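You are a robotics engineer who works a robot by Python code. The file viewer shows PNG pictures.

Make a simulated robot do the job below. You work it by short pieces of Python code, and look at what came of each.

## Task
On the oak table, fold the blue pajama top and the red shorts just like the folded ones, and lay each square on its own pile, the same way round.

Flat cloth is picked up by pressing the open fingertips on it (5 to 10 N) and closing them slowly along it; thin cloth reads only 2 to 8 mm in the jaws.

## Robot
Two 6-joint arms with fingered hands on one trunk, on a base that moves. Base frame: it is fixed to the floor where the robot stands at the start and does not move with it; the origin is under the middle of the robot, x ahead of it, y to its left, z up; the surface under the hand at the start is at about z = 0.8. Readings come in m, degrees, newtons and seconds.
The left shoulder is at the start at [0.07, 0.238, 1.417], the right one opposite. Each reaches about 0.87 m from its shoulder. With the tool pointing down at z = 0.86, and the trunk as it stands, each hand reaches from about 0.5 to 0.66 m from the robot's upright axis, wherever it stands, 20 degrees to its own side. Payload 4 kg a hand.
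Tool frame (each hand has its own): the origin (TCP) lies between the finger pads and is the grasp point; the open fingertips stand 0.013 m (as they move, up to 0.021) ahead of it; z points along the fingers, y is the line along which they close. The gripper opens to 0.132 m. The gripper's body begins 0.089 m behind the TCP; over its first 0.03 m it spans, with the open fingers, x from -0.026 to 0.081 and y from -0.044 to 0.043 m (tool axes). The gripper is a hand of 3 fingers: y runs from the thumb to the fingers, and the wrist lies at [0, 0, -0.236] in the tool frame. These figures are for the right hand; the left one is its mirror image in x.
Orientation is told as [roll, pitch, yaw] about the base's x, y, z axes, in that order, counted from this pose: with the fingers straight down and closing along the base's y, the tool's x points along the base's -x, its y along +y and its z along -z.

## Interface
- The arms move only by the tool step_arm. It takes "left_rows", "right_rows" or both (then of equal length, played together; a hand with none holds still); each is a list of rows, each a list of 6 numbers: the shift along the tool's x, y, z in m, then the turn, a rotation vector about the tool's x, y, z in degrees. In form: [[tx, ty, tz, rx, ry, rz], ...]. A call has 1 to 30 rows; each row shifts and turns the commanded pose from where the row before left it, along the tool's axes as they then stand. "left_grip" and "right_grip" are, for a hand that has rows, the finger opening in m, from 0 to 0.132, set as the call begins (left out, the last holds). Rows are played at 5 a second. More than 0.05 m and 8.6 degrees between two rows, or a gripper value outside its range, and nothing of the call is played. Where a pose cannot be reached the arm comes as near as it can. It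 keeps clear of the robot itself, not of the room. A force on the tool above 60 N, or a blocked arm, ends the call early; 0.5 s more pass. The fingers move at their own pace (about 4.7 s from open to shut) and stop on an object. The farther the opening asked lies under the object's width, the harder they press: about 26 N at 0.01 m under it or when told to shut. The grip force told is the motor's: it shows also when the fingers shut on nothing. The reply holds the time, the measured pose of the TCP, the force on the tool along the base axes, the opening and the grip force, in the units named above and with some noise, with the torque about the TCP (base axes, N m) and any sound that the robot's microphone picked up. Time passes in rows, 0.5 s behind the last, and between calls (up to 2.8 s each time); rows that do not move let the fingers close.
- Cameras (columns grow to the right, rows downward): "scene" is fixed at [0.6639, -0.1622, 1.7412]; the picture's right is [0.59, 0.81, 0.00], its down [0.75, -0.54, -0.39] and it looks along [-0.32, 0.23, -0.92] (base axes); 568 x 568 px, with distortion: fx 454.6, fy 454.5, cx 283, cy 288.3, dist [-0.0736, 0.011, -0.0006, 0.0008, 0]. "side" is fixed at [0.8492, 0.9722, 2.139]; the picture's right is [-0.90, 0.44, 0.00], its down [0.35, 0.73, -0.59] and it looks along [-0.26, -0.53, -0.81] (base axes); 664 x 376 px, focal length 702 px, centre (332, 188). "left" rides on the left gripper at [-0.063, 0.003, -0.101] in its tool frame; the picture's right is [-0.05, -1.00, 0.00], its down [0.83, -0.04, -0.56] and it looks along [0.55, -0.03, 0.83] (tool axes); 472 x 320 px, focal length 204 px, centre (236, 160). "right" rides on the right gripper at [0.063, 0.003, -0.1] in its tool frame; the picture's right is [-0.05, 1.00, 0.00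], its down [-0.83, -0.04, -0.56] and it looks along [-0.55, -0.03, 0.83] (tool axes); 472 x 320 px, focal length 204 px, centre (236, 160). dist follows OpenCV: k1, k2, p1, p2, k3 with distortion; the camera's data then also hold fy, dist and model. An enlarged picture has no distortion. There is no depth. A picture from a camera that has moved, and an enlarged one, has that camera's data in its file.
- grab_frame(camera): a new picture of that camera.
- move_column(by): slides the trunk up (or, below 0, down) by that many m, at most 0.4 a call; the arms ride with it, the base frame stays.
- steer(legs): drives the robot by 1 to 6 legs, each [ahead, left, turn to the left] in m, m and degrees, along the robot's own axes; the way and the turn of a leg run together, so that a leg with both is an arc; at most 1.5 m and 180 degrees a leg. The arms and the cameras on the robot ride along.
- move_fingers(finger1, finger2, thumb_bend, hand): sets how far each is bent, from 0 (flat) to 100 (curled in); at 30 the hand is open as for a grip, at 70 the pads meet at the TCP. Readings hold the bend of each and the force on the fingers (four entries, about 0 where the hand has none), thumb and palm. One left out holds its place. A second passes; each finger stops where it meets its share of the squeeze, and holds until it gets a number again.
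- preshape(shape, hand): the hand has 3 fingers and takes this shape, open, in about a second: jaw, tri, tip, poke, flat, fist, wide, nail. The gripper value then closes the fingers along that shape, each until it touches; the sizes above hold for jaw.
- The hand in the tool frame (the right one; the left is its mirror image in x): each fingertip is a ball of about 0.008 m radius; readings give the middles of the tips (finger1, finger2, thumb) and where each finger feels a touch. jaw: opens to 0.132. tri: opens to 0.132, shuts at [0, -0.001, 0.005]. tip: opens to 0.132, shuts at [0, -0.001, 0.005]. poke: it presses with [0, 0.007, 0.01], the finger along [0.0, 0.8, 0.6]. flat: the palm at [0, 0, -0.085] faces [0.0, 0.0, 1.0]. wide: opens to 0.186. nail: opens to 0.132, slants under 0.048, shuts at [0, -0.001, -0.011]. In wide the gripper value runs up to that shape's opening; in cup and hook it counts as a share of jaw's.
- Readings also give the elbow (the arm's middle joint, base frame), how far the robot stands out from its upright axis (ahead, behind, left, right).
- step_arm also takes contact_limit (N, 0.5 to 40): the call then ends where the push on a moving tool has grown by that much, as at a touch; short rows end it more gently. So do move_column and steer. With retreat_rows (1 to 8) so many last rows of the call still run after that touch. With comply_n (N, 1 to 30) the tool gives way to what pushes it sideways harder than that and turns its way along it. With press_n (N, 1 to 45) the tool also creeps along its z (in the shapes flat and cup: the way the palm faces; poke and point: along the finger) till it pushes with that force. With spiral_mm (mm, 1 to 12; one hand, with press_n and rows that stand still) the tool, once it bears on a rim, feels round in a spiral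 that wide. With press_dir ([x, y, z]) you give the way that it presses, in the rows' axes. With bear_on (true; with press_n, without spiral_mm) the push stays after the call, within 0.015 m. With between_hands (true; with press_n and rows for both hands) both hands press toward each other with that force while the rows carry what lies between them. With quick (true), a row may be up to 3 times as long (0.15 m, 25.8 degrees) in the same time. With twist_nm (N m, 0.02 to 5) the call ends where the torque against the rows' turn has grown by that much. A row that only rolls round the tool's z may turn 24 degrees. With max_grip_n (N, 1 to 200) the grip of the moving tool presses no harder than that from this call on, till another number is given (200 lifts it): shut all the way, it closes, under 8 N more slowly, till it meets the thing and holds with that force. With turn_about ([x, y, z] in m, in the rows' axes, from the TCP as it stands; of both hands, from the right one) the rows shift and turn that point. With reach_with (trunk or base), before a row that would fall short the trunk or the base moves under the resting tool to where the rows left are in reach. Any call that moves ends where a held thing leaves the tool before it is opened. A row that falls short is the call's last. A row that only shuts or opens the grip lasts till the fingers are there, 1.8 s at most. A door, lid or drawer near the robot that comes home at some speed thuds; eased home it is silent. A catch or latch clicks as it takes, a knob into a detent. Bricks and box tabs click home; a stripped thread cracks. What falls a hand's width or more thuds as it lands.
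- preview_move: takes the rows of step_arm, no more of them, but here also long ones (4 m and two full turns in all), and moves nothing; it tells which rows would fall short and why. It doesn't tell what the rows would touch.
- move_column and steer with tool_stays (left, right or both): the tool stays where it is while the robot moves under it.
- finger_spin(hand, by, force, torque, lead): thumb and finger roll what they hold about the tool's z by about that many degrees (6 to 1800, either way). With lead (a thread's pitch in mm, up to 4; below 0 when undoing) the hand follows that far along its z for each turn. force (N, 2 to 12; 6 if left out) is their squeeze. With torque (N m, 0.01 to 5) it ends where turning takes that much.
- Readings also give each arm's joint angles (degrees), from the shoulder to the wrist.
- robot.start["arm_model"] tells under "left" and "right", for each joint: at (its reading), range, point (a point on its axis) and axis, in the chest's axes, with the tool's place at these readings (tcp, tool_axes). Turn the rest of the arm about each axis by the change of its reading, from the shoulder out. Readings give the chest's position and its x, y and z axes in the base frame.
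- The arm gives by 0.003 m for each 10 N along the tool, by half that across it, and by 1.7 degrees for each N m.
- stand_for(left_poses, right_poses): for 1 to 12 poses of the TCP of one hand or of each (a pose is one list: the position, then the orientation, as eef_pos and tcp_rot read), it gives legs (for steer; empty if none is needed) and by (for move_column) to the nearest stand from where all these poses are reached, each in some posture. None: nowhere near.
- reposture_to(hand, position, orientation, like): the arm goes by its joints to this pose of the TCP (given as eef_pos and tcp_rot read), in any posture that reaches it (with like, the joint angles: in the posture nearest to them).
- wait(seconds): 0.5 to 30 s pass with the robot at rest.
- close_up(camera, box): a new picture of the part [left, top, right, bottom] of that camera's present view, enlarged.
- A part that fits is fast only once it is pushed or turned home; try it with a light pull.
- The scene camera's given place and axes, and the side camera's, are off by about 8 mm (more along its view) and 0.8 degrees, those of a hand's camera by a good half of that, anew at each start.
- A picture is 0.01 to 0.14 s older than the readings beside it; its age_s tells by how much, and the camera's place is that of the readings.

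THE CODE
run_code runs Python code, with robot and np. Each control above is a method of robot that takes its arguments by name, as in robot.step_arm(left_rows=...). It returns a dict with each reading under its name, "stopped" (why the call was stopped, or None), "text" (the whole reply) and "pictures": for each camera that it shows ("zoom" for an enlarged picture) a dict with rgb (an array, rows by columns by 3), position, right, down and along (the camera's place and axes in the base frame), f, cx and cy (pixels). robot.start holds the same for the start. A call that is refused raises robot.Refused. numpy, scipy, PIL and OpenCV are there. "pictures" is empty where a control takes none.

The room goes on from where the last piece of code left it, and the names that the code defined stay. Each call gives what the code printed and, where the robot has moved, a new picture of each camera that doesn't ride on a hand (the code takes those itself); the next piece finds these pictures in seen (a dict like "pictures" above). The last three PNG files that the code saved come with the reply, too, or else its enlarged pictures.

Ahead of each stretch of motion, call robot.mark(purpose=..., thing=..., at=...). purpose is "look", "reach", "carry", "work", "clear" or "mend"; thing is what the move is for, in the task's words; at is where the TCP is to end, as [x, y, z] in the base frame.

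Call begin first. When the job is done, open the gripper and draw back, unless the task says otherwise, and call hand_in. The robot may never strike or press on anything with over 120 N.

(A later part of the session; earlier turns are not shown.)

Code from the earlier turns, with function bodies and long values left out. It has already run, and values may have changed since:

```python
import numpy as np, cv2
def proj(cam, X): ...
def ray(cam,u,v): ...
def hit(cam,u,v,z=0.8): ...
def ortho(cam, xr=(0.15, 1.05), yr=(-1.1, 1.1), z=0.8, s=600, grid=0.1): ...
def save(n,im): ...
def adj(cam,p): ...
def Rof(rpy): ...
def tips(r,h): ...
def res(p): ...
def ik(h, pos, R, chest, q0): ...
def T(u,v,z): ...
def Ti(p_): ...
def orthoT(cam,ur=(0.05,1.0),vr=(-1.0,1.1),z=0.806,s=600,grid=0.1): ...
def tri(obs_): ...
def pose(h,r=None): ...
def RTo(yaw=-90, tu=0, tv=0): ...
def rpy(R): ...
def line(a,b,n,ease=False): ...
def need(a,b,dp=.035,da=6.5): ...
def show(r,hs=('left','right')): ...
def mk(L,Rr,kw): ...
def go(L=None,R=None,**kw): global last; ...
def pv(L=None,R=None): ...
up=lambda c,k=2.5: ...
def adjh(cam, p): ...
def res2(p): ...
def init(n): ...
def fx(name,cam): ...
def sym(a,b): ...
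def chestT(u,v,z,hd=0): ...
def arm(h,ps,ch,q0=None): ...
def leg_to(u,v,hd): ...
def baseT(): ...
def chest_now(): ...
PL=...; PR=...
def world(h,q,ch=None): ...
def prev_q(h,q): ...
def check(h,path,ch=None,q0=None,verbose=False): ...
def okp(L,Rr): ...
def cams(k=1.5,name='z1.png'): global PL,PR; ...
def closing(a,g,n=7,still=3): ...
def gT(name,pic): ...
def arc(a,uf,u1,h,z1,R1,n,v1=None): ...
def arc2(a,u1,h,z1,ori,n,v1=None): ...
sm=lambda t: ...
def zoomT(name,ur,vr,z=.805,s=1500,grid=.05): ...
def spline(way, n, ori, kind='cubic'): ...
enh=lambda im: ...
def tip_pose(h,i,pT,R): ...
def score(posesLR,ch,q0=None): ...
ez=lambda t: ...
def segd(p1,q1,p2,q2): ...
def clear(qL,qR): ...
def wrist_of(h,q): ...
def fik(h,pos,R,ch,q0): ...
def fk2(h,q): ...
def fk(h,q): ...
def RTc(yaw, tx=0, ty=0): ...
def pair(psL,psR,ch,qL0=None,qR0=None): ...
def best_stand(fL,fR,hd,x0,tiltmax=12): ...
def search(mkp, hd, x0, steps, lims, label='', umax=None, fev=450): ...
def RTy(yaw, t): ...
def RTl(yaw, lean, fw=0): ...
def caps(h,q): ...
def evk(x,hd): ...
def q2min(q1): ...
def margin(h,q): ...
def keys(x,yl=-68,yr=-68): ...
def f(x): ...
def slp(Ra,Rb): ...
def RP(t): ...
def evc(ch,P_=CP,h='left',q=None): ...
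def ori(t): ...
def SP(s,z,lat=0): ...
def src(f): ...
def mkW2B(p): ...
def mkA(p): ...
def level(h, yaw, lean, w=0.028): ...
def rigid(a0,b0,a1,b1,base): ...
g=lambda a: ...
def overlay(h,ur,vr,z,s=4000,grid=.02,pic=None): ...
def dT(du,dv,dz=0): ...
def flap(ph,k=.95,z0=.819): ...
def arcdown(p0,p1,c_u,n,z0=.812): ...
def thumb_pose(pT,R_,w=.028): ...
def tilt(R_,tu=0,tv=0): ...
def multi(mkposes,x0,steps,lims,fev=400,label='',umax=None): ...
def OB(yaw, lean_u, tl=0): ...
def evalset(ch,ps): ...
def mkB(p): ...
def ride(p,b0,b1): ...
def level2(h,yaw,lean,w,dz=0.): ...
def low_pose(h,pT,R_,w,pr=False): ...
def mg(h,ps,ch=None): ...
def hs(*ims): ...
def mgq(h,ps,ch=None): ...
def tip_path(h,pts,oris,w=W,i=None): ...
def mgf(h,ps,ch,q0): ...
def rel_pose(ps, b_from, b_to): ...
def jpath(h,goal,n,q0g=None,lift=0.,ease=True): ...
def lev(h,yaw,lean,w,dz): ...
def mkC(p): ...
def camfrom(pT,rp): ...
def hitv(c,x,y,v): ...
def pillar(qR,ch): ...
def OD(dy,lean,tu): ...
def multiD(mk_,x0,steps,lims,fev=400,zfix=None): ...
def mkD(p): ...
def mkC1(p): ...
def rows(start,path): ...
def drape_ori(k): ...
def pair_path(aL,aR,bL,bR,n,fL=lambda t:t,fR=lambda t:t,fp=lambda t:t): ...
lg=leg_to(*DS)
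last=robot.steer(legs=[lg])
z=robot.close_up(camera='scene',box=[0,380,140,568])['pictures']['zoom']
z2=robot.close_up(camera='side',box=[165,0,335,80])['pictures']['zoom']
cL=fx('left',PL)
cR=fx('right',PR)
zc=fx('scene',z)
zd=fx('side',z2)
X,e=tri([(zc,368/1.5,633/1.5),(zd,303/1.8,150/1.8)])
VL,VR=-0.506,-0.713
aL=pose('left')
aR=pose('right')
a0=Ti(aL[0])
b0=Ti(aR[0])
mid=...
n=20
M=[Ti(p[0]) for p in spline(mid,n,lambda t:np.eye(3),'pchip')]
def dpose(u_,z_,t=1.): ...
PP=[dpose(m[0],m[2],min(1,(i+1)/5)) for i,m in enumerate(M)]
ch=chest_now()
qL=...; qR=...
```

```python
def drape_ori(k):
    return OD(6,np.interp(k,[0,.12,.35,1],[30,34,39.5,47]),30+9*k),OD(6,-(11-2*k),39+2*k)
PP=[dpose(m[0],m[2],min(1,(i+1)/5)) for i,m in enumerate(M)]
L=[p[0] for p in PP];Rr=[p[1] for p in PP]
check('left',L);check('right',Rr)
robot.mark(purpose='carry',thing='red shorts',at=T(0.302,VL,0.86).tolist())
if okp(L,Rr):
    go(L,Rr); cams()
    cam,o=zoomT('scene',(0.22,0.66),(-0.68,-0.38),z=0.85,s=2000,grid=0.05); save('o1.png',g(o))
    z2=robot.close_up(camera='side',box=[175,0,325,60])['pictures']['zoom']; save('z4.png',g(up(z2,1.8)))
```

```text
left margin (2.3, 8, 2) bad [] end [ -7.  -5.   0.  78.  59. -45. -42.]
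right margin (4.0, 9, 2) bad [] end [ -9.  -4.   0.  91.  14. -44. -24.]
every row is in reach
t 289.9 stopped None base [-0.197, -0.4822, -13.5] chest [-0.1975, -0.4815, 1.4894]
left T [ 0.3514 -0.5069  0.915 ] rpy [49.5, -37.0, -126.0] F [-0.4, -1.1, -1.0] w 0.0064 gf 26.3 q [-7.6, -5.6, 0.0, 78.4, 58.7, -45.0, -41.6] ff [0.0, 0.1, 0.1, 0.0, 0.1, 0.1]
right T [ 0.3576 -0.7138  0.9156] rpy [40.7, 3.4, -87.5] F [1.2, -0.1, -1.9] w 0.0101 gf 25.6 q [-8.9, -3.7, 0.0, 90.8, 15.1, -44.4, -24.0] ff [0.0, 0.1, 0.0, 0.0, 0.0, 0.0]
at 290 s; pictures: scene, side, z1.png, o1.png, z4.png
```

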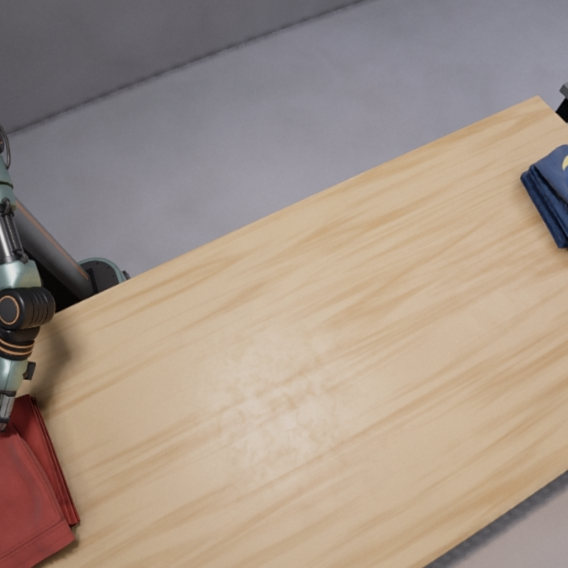

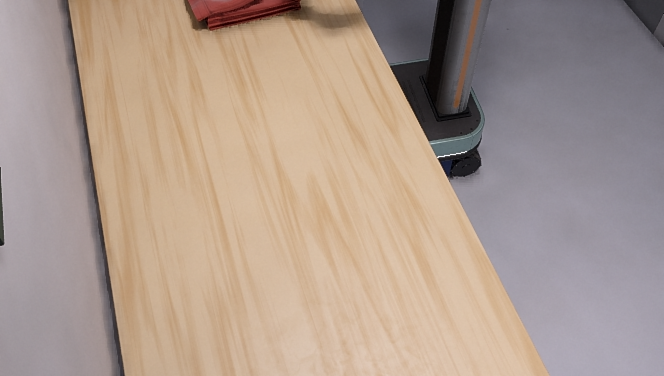

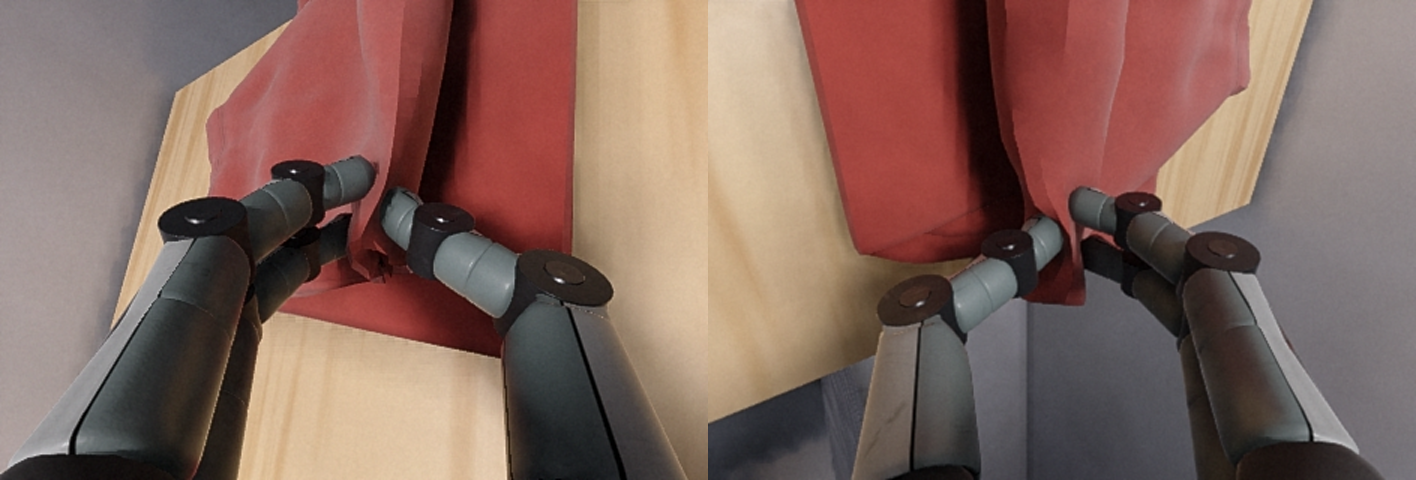

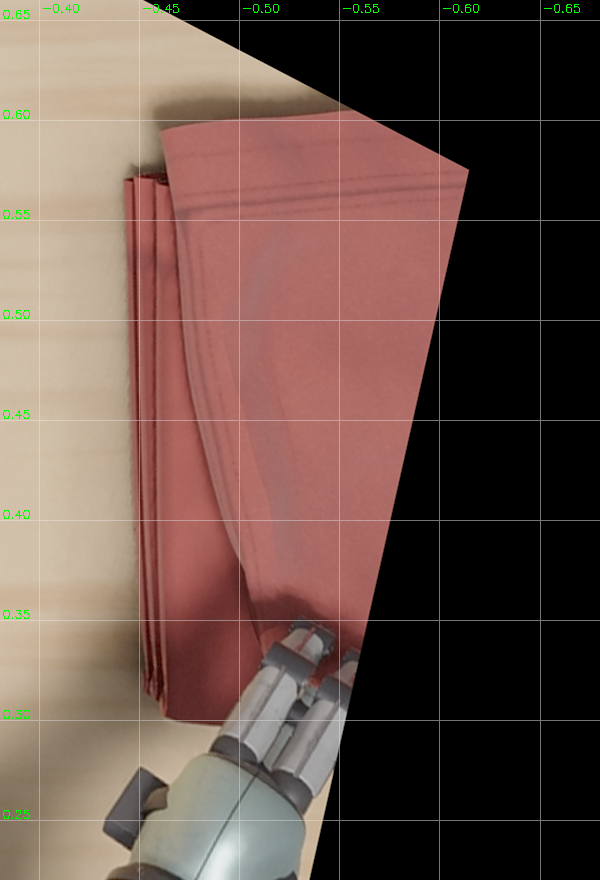

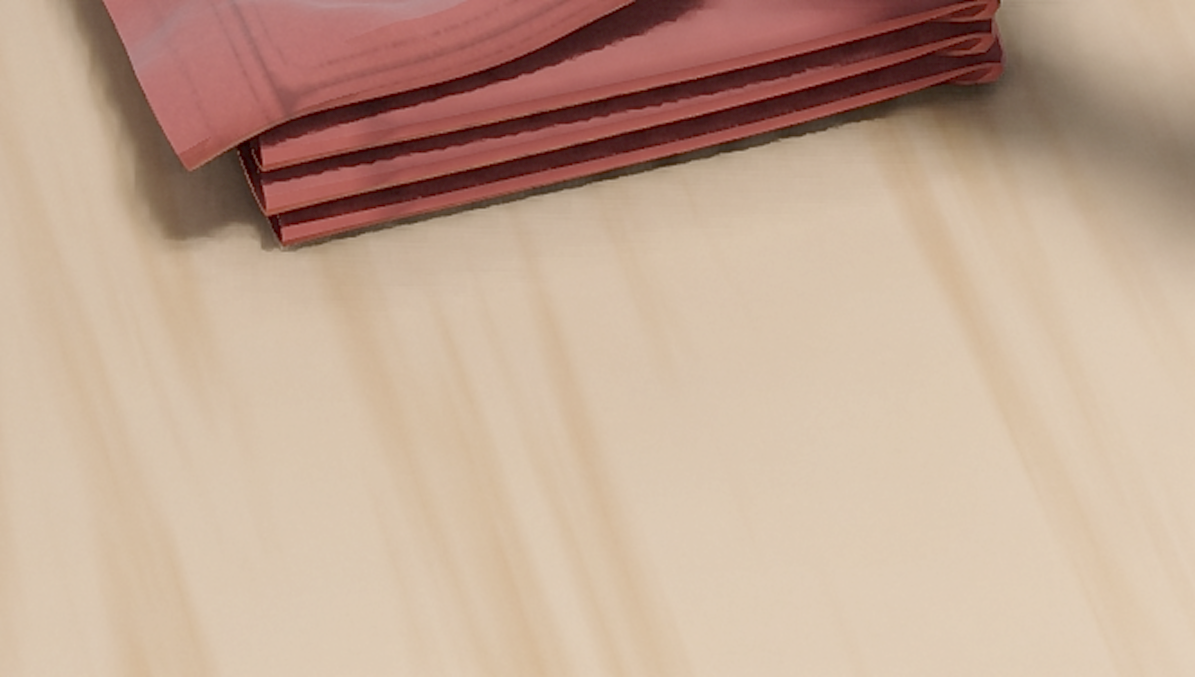

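```python
cL=fx('left',PL);cR=fx('right',PR)
save('o1.png',hs(g(orthoT(cL,(0.22,0.66),(-0.85,-0.42),0.84,2000,0.05)),g(orthoT(cR,(0.22,0.66),(-0.85,-0.42),0.84,2000,0.05))))
X,e=tri([(cL,207/1.5,123/1.5),(cR,(1248-708)/1.5,92/1.5)]); print(Ti(X).round(3),e)
print([[Ti(t_).round(3).tolist() for t_ in tips(last,h)] for h in ['left','right']])
```

```text
[ 0.625 -0.648  0.86 ] [np.float64(0.0020978901618421033), np.float64(0.0020978901618422916)]
[[[0.351, -0.519, 0.921], [0.36, -0.501, 0.909], [0.34, -0.51, 0.905]], [[0.361, -0.7, 0.916], [0.367, -0.724, 0.917], [0.348, -0.715, 0.906]]]
at 290 s; pictures: o1.png
```

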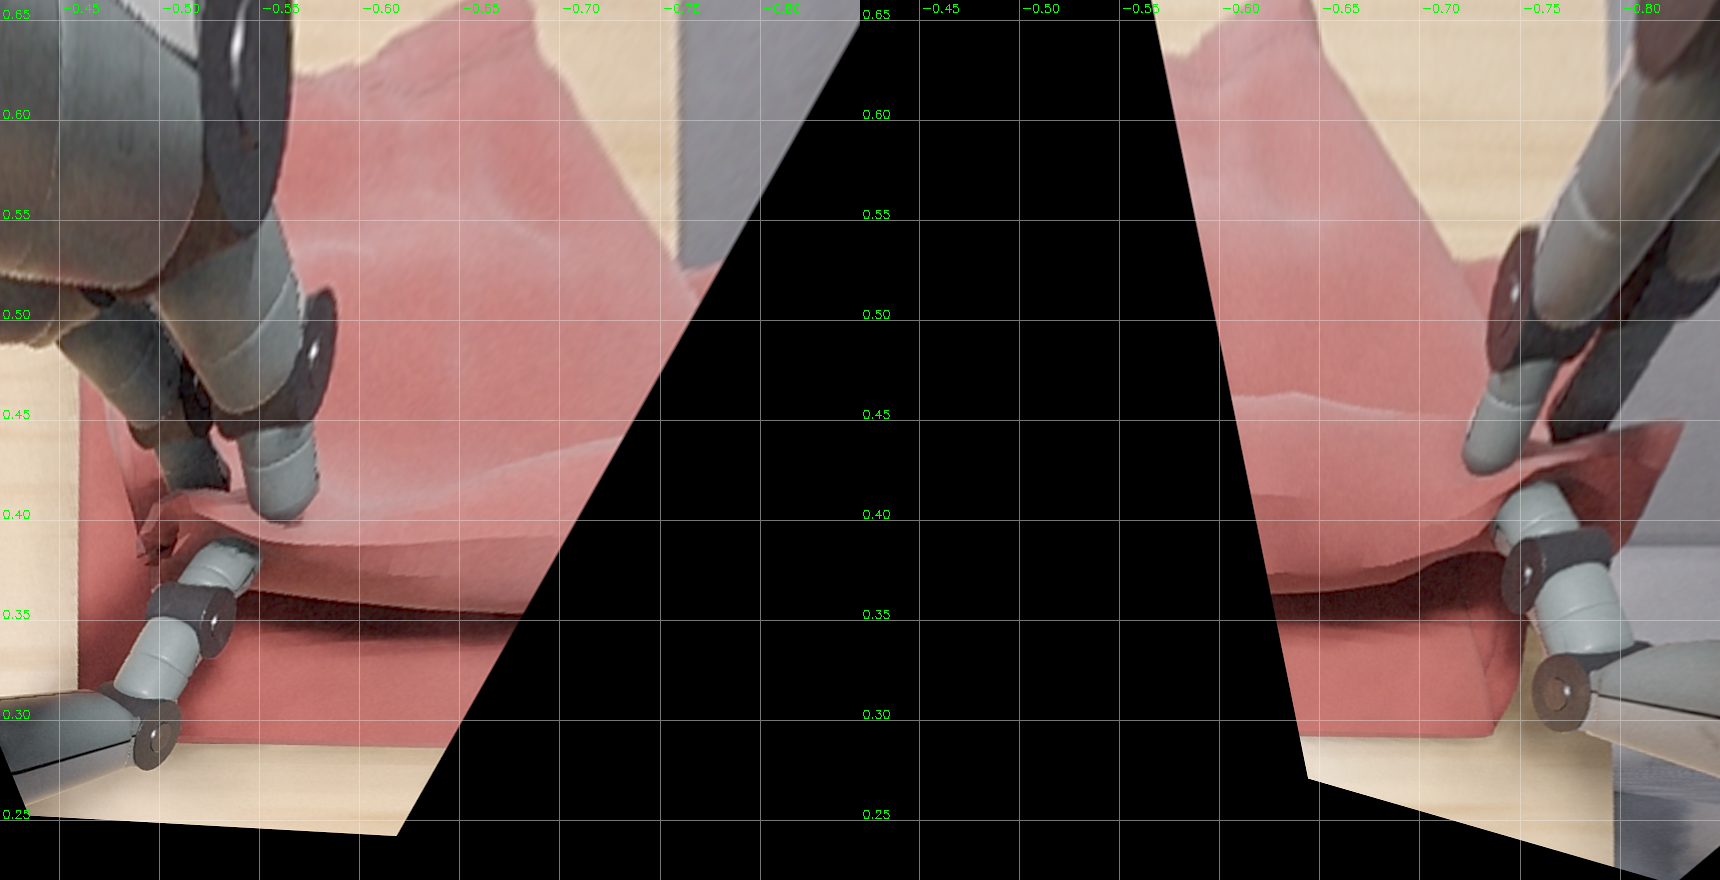

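```python
aL=pose('left');aR=pose('right'); oL,oR=drape_ori(1)
oL=tilt(oL,2); oR=tilt(oR,2)
L=spline([Ti(aL[0]),(0.327,-0.501,0.887),(0.305,-0.498,0.860)],6,slp(aL[1],oL)); Rr=spline([Ti(aR[0]),(0.325,-0.708,0.887),(0.295,-0.7045,0.860)],6,slp(aR[1],oR))
check('left',L);q=check('right',Rr); print(pillar(q,chest_now()))
if okp(L,Rr):
    go(L,Rr); cams()
    cam,o=zoomT('scene',(0.22,0.66),(-0.68,-0.38),z=0.84,s=2000,grid=0.05); save('o1.png',g(o))
    z2=robot.close_up(camera='side',box=[175,0,325,60])['pictures']['zoom']; save('z4.png',g(up(z2,1.8)))
    print([[Ti(t_).round(3).tolist() for t_ in tips(last,h)] for h in ['left','right']])
```

```text
left margin (3.9, 0, 2) bad [] end [ -9.  -4.   0.  65.  81. -41. -68.]
right margin (4.7, 3, 2) bad [] end [-17.  -4.   0.  86.  21. -30. -32.]
0.043408702009416614
every row is in reach
t 292.0 stopped None base [-0.1969, -0.4823, -13.5] chest [-0.1993, -0.4806, 1.4897]
left T [ 0.3066 -0.4977  0.8652] rpy [55.5, -36.9, -130.6] F [-0.2, -1.5, 12.1] w 0.0066 gf 25.9 q [-9.3, -3.6, 0.0, 66.2, 81.2, -41.4, -68.0] ff [0.1, 0.0, 0.1, 0.1, 2.4, 0.1]
right T [ 0.296  -0.7042  0.8639] rpy [43.1, 2.3, -87.6] F [3.7, 0.0, 5.2] w 0.0099 gf 25.9 q [-17.2, -4.3, 0.0, 86.5, 20.9, -30.1, -32.4] ff [0.0, 0.0, 0.0, 0.1, 0.0, 0.0]
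[[[0.305, -0.507, 0.873], [0.321, -0.493, 0.861], [0.297, -0.501, 0.854]], [[0.3, -0.691, 0.864], [0.306, -0.715, 0.866], [0.287, -0.705, 0.854]]]
at 292 s; pictures: scene, side, z1.png, o1.png, z4.png
```

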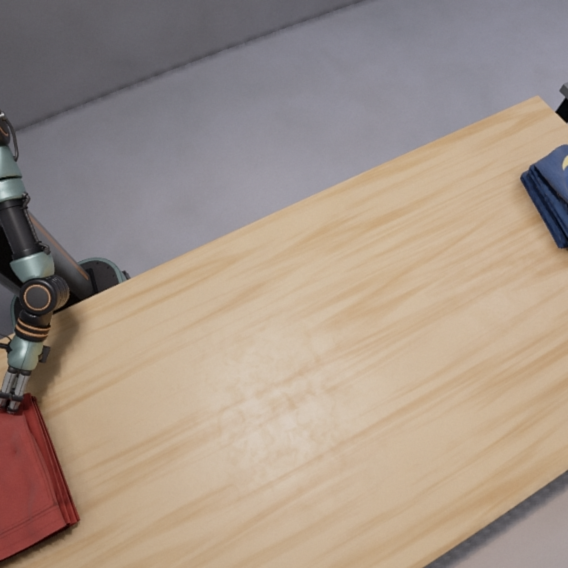

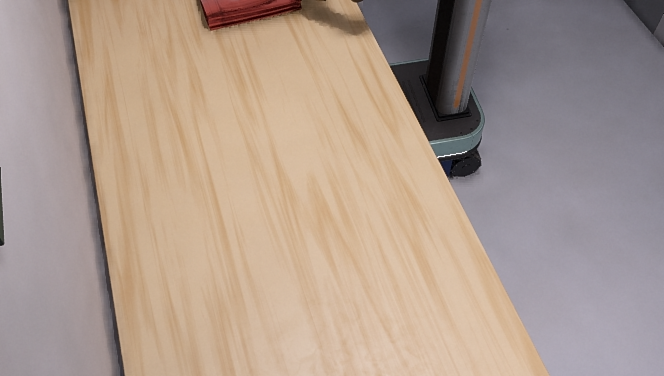

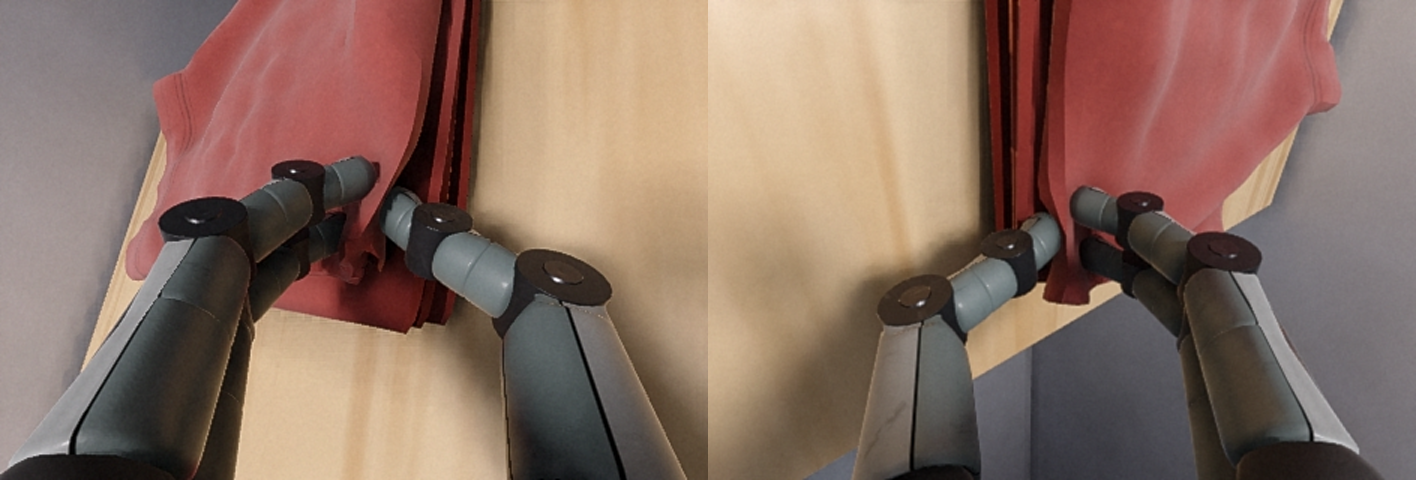

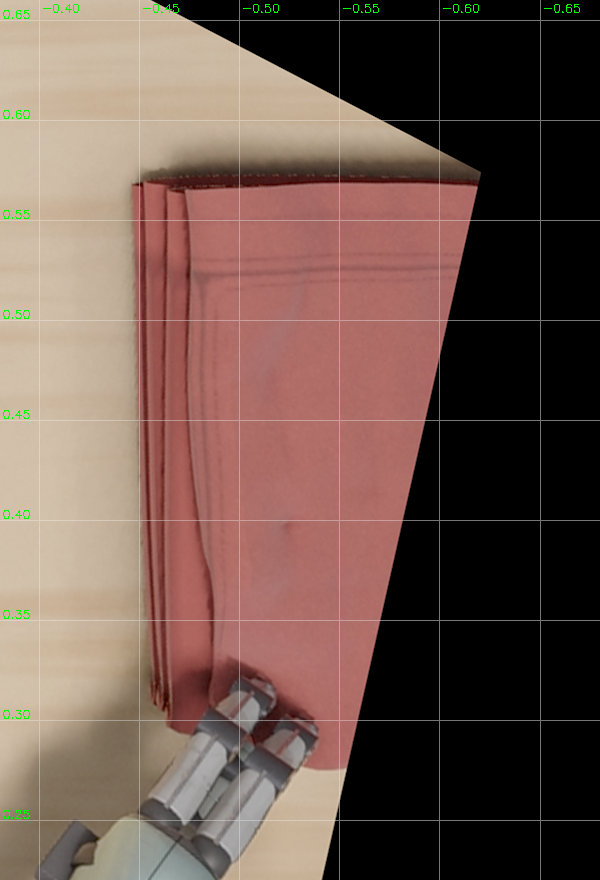

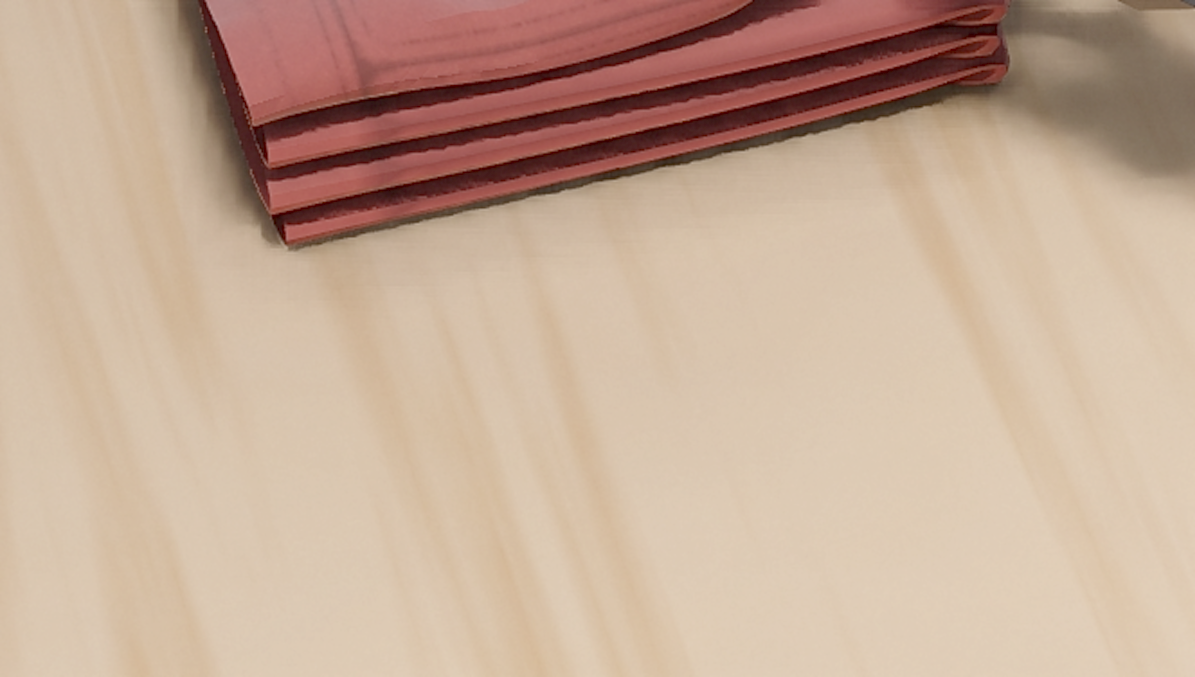

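```python
aL=pose('left');aR=pose('right')
robot.mark(purpose='carry',thing='red shorts',at=(aL[0]+dT(.002,.005,.006)).tolist())
go(line(aL,(aL[0]+dT(.002,.005,.006),aL[1]),2),line(aR,(aR[0]+dT(.003,.005,.006),aR[1]),2))
aL=pose('left');aR=pose('right')
L=line(aL,(aL[0]+dT(-.002,0,.012),aL[1]),6); Rr=line(aR,(aR[0]+dT(-.002,0,.012),aR[1]),6)
a1=Ti(L[-1][0]);b1=Ti(Rr[-1][0])
L+=spline([a1,a1+[-.025,.003,.016],a1+[-.04,.02,.06],a1+[-.03,.06,.13]],9,slp(aL[1],OD(6,30,32)),'pchip')
Rr+=spline([b1,b1+[-.025,0,.016],b1+[-.04,0,.06],b1+[-.03,-.005,.13]],9,slp(aR[1],OD(4,-7,34)),'pchip')
check('left',L);check('right',Rr)
q=last['right_joint angles'];ch=chest_now();pm=9
for p in Rr: q,_=fik('right',*p,ch,q); pm=min(pm,pillar(q,ch))
print('pillar',pm)
robot.mark(purpose='clear',thing='red shorts',at=L[-1][0].tolist())
if pm>.03 and okp(L,Rr):
    go(L,Rr,left_grip=.05,right_grip=.05); cams()
    cam,o=zoomT('scene',(0.22,0.66),(-0.68,-0.38),z=0.84,s=2000,grid=0.05); save('o1.png',g(o))
    z2=robot.close_up(camera='side',box=[175,0,325,60])['pictures']['zoom']; save('z4.png',g(up(z2,1.8)))
```

```text
t 292.9 stopped None base [-0.197, -0.4823, -13.6] chest [-0.1984, -0.482, 1.4892]
left T [ 0.3078 -0.4953  0.8686] rpy [55.1, -37.0, -130.4] F [-0.4, -3.9, 5.4] w 0.0066 gf 25.7 q [-9.8, -3.2, 0.0, 67.9, 79.9, -41.8, -65.9] ff [0.1, 0.0, 0.1, 0.0, 0.0, 0.1]
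right T [ 0.2976 -0.7008  0.8669] rpy [42.7, 2.3, -87.5] F [0.8, -2.0, 2.3] w 0.0099 gf 26.0 q [-17.3, -5.1, 0.0, 87.5, 19.1, -31.2, -31.5] ff [0.0, 0.0, 0.1, 0.1, 0.1, 0.1]
left margin (1.0, 12, 2) bad [] end [-27.  -7.   0. 120.  27. -61.  -9.]
right margin (-2.5, 14, 2) bad [] end [-24. -12.   0. 122.   4. -67. -20.]
pillar 0.042974680595066955
right hand would fall short: row 13, 14, 15 (row 13: the arm would meet the robot's body; short by 0.011 m and 1.0 degrees; no clear posture reaches the last pose from here; it does with the base 0.071 m ahead and 0.071 to the left; it does with the tool turned by [9.0, 10.0, 7.0] degrees about the base axes; with reach_with the robot looks for a place from which the rows are in reach)
at 293 s; pictures: scene, side
```

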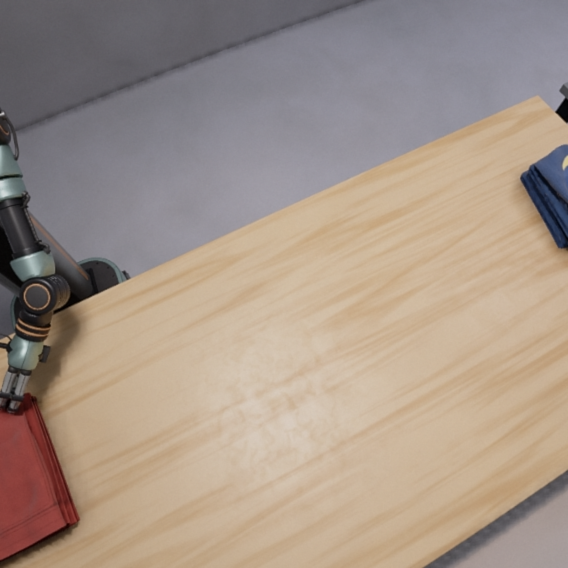

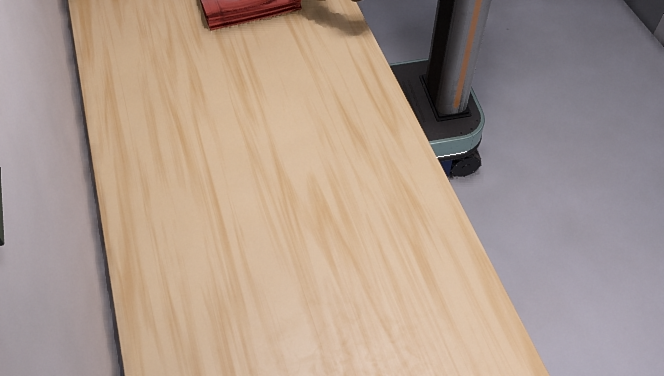

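```python
aL=pose('left');aR=pose('right')
hz=[.009,.013,.016,.018,.020,.022]
L=[(aL[0]+dT(-.0003*k,0,z_),aL[1]) for k,z_ in enumerate(hz)]; Rr=[(aR[0]+dT(-.0003*k,0,z_-.002),aR[1]) for k,z_ in enumerate(hz)]
a1=Ti(L[-1][0]);b1=Ti(Rr[-1][0])
L+=spline([a1,a1+[-.025,.005,.012],a1+[-.038,.025,.05],a1+[-.02,.065,.115]],9,slp(aL[1],OD(6,33,32)),'pchip')
Rr+=spline([b1,b1+[-.025,-.002,.012],b1+[-.038,-.005,.05],b1+[-.02,-.01,.115]],9,slp(aR[1],OD(4,-11,32)),'pchip')
check('left',L);check('right',Rr)
q=last['right_joint angles'];ch=chest_now();pm=9
for p in Rr: q,_=fik('right',*p,ch,q); pm=min(pm,pillar(q,ch))
print('pillar',pm)
robot.mark(purpose='clear',thing='red shorts',at=L[-1][0].tolist())
if pm>.03 and okp(L,Rr):
    go(L,Rr,left_grip=.05,right_grip=.05); cams()
    cam,o=zoomT('scene',(0.22,0.66),(-0.68,-0.38),z=0.84,s=2000,grid=0.05); save('o1.png',g(o))
    z2=robot.close_up(camera='side',box=[175,0,325,60])['pictures']['zoom']; save('z4.png',g(up(z2,1.8)))
```

```text
left margin (3.8, 9, 2) bad [] end [-25.  -2.   0. 116.  34. -59.  -9.]
right margin (3.4, 5, 2) bad [] end [-19.  -5.   0. 119.  11. -70. -16.]
pillar 0.042974894942480454
every row is in reach
t 296.4 stopped None base [-0.197, -0.4822, -13.5] chest [-0.1969, -0.4809, 1.4893]
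left T [ 0.2869 -0.4279  1.0033] rpy [37.1, -30.7, -112.7] F [-1.2, 0.0, -0.5] w 0.051 gf 0.0 q [-24.8, -1.3, 0.0, 116.6, 34.5, -59.6, -8.6] ff [0.1, 0.1, 0.1, 0.1, 0.0, 0.0]
right T [ 0.2772 -0.7098  1.0013] rpy [32.0, 7.6, -89.3] F [0.1, -0.1, -1.4] w 0.051 gf 0.0 q [-19.5, -4.5, 0.0, 119.0, 11.6, -70.6, -15.8] ff [0.0, 0.0, 0.0, 0.0, 0.1, 0.0]
at 296 s; pictures: scene, side, z1.png, o1.png, z4.png
```

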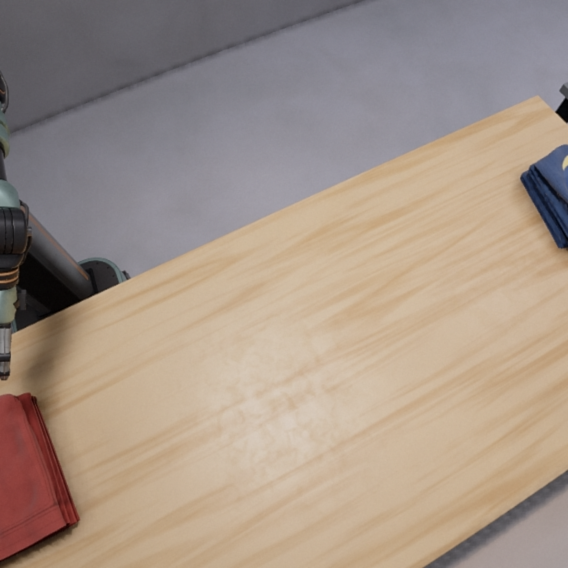

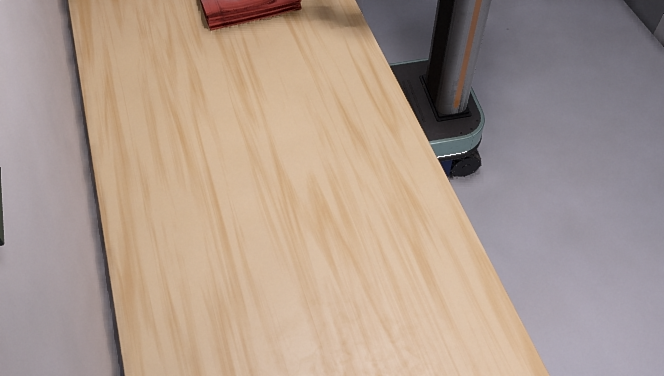

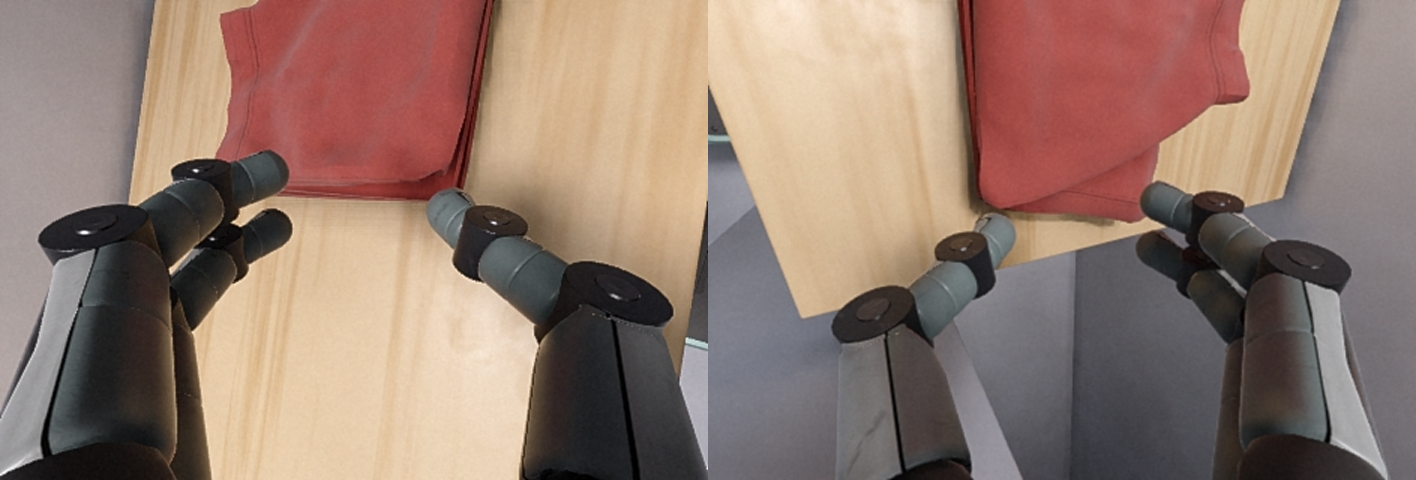

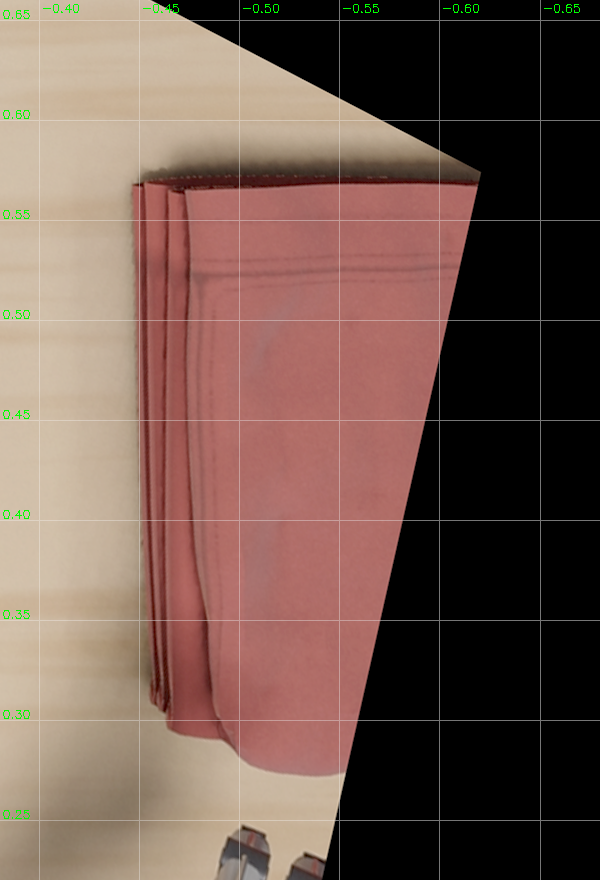

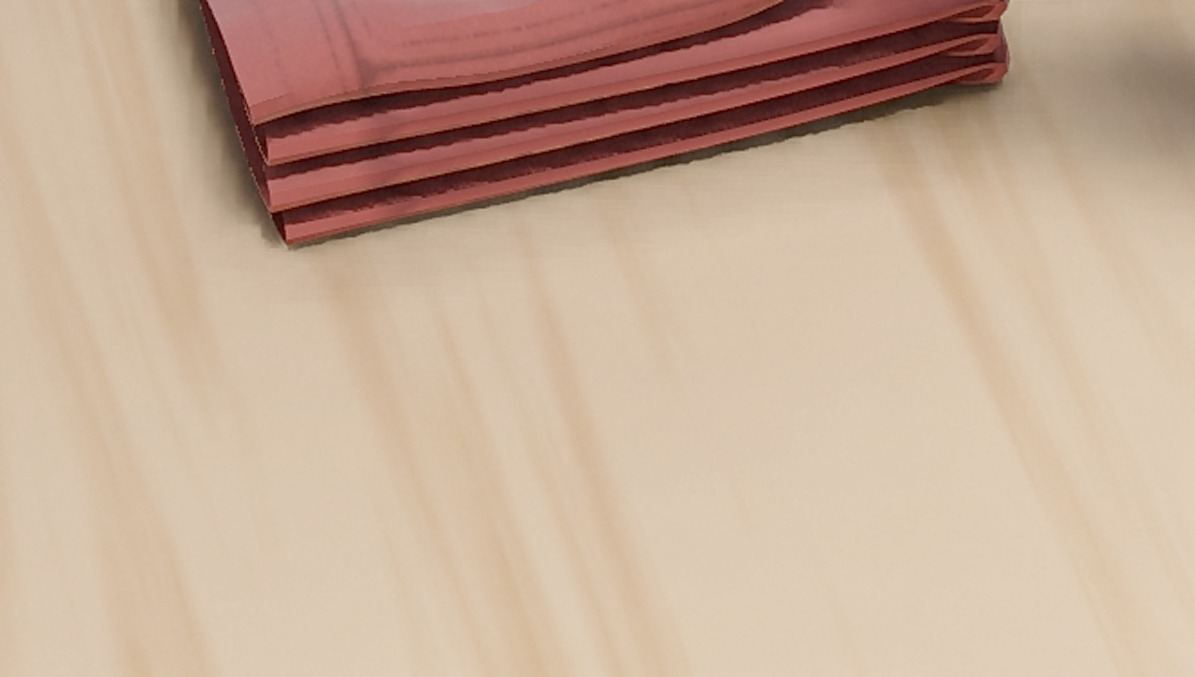

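```python
cL=fx('left',PL);cR=fx('right',PR)
save('o1.png',hs(g(orthoT(cL,(0.22,0.66),(-0.85,-0.42),0.852,2000,0.05)),g(orthoT(cR,(0.22,0.66),(-0.85,-0.42),0.852,2000,0.05))))
z=robot.close_up(camera='left',box=[130,0,345,146])['pictures']['zoom']; z2=robot.close_up(camera='right',box=[155,0,380,160])['pictures']['zoom']
save('z2.png',hs(g(up(z,2)),g(up(z2,2))))
z=robot.close_up(camera='scene',box=[490,130,568,260])['pictures']['zoom']; z2=robot.close_up(camera='scene',box=[0,380,110,568])['pictures']['zoom']
save('z3.png',hs(g(up(z,1.5)),g(up(z2,1.5))))
for nm,a_,b_ in [('waist outer',(220,13),(1249,97))]:
    X,e=tri([(cL,a_[0]/1.5,a_[1]/1.5),(cR,(b_[0]-708)/1.5,b_[1]/1.5)]); print(nm,Ti(X).round(3),np.round(e,4))
```

```text
waist outer [ 0.563 -0.649  0.893] [0.0009 0.0009]
at 296 s; pictures: o1.png, z2.png, z3.png
```

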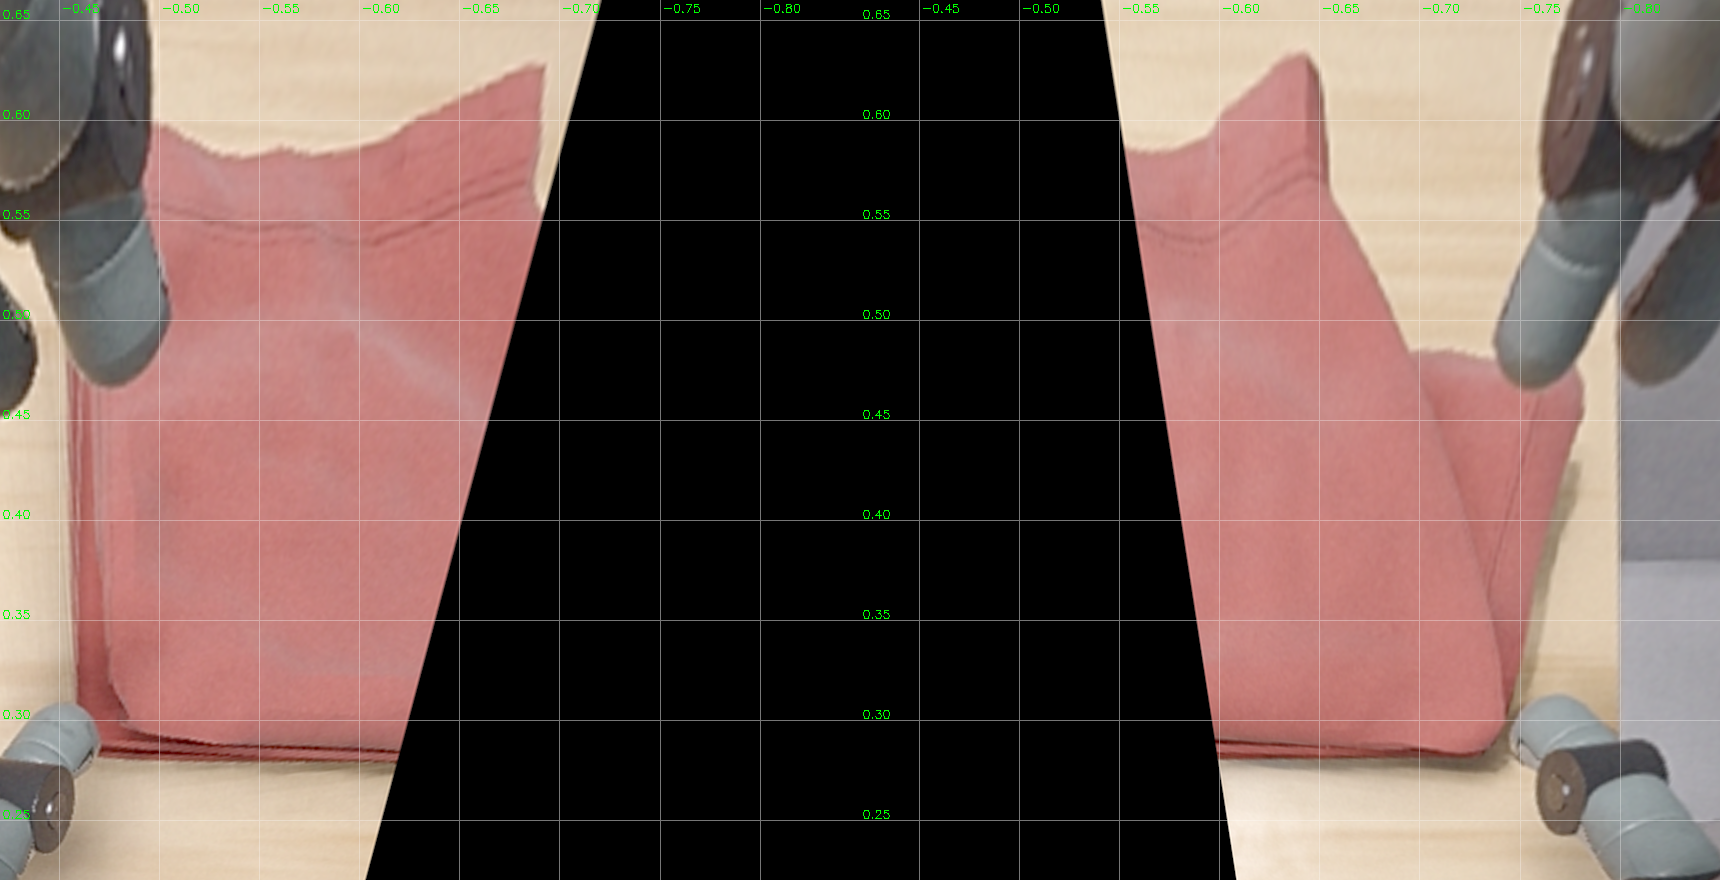

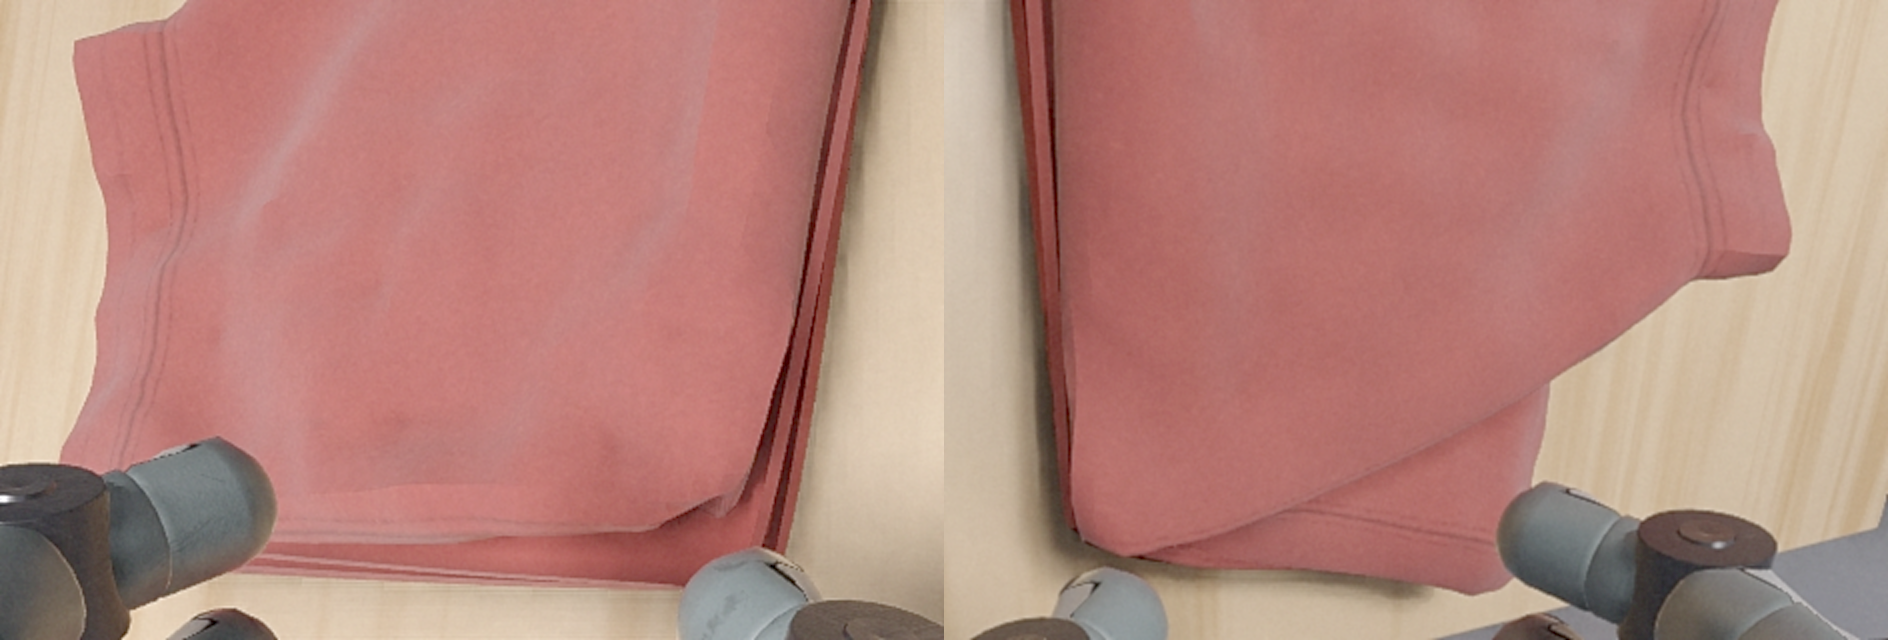

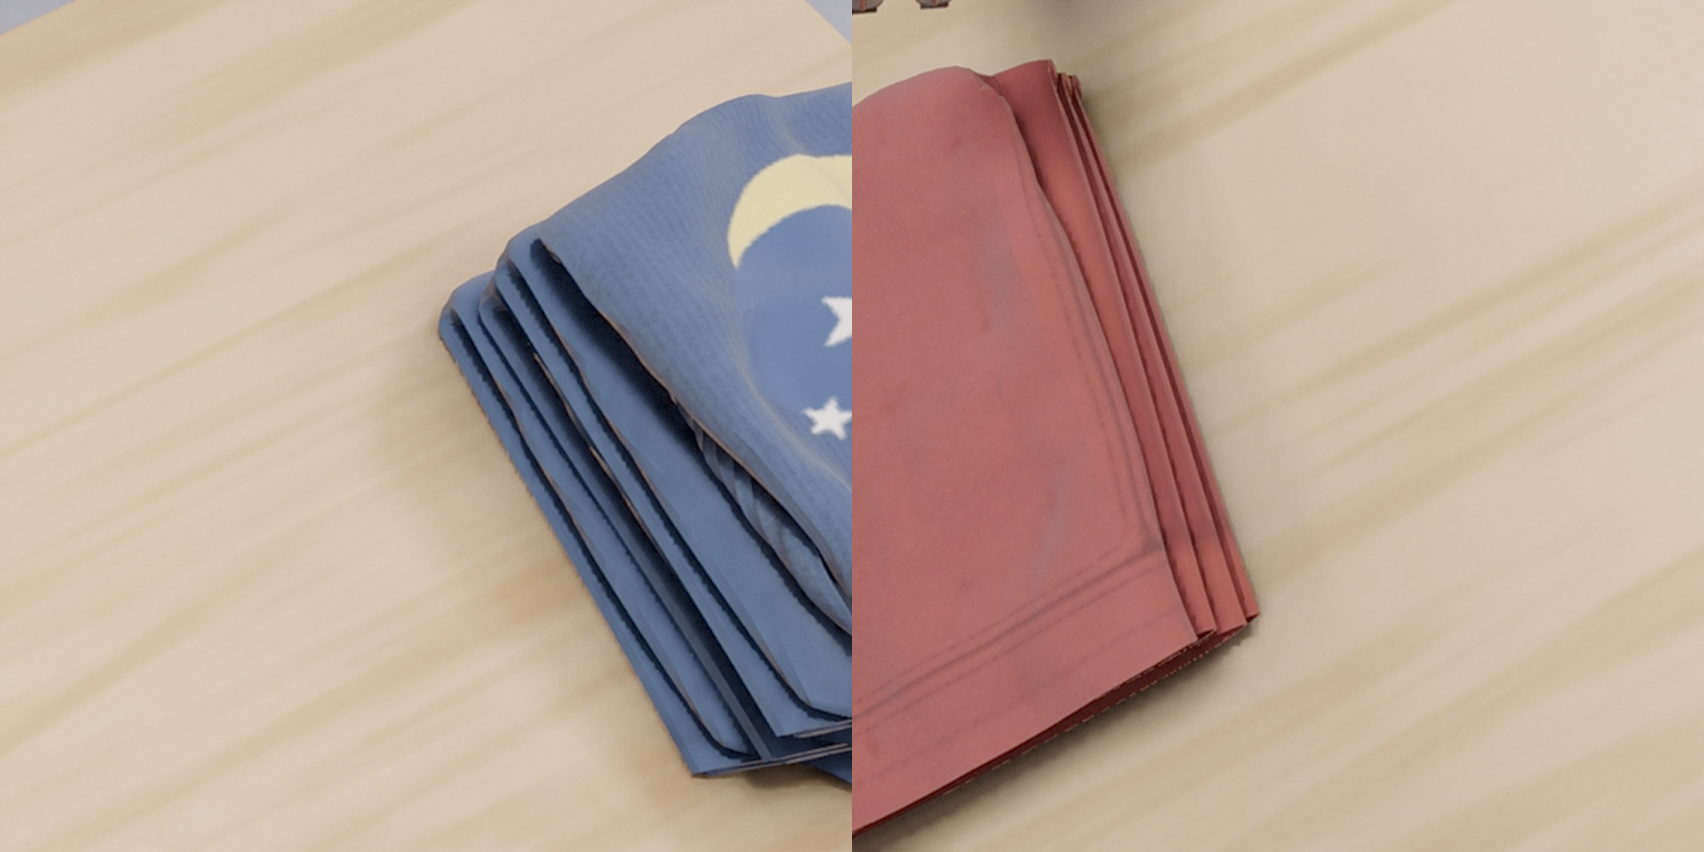

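Request:
hand_in()

```text
Handed in.
```

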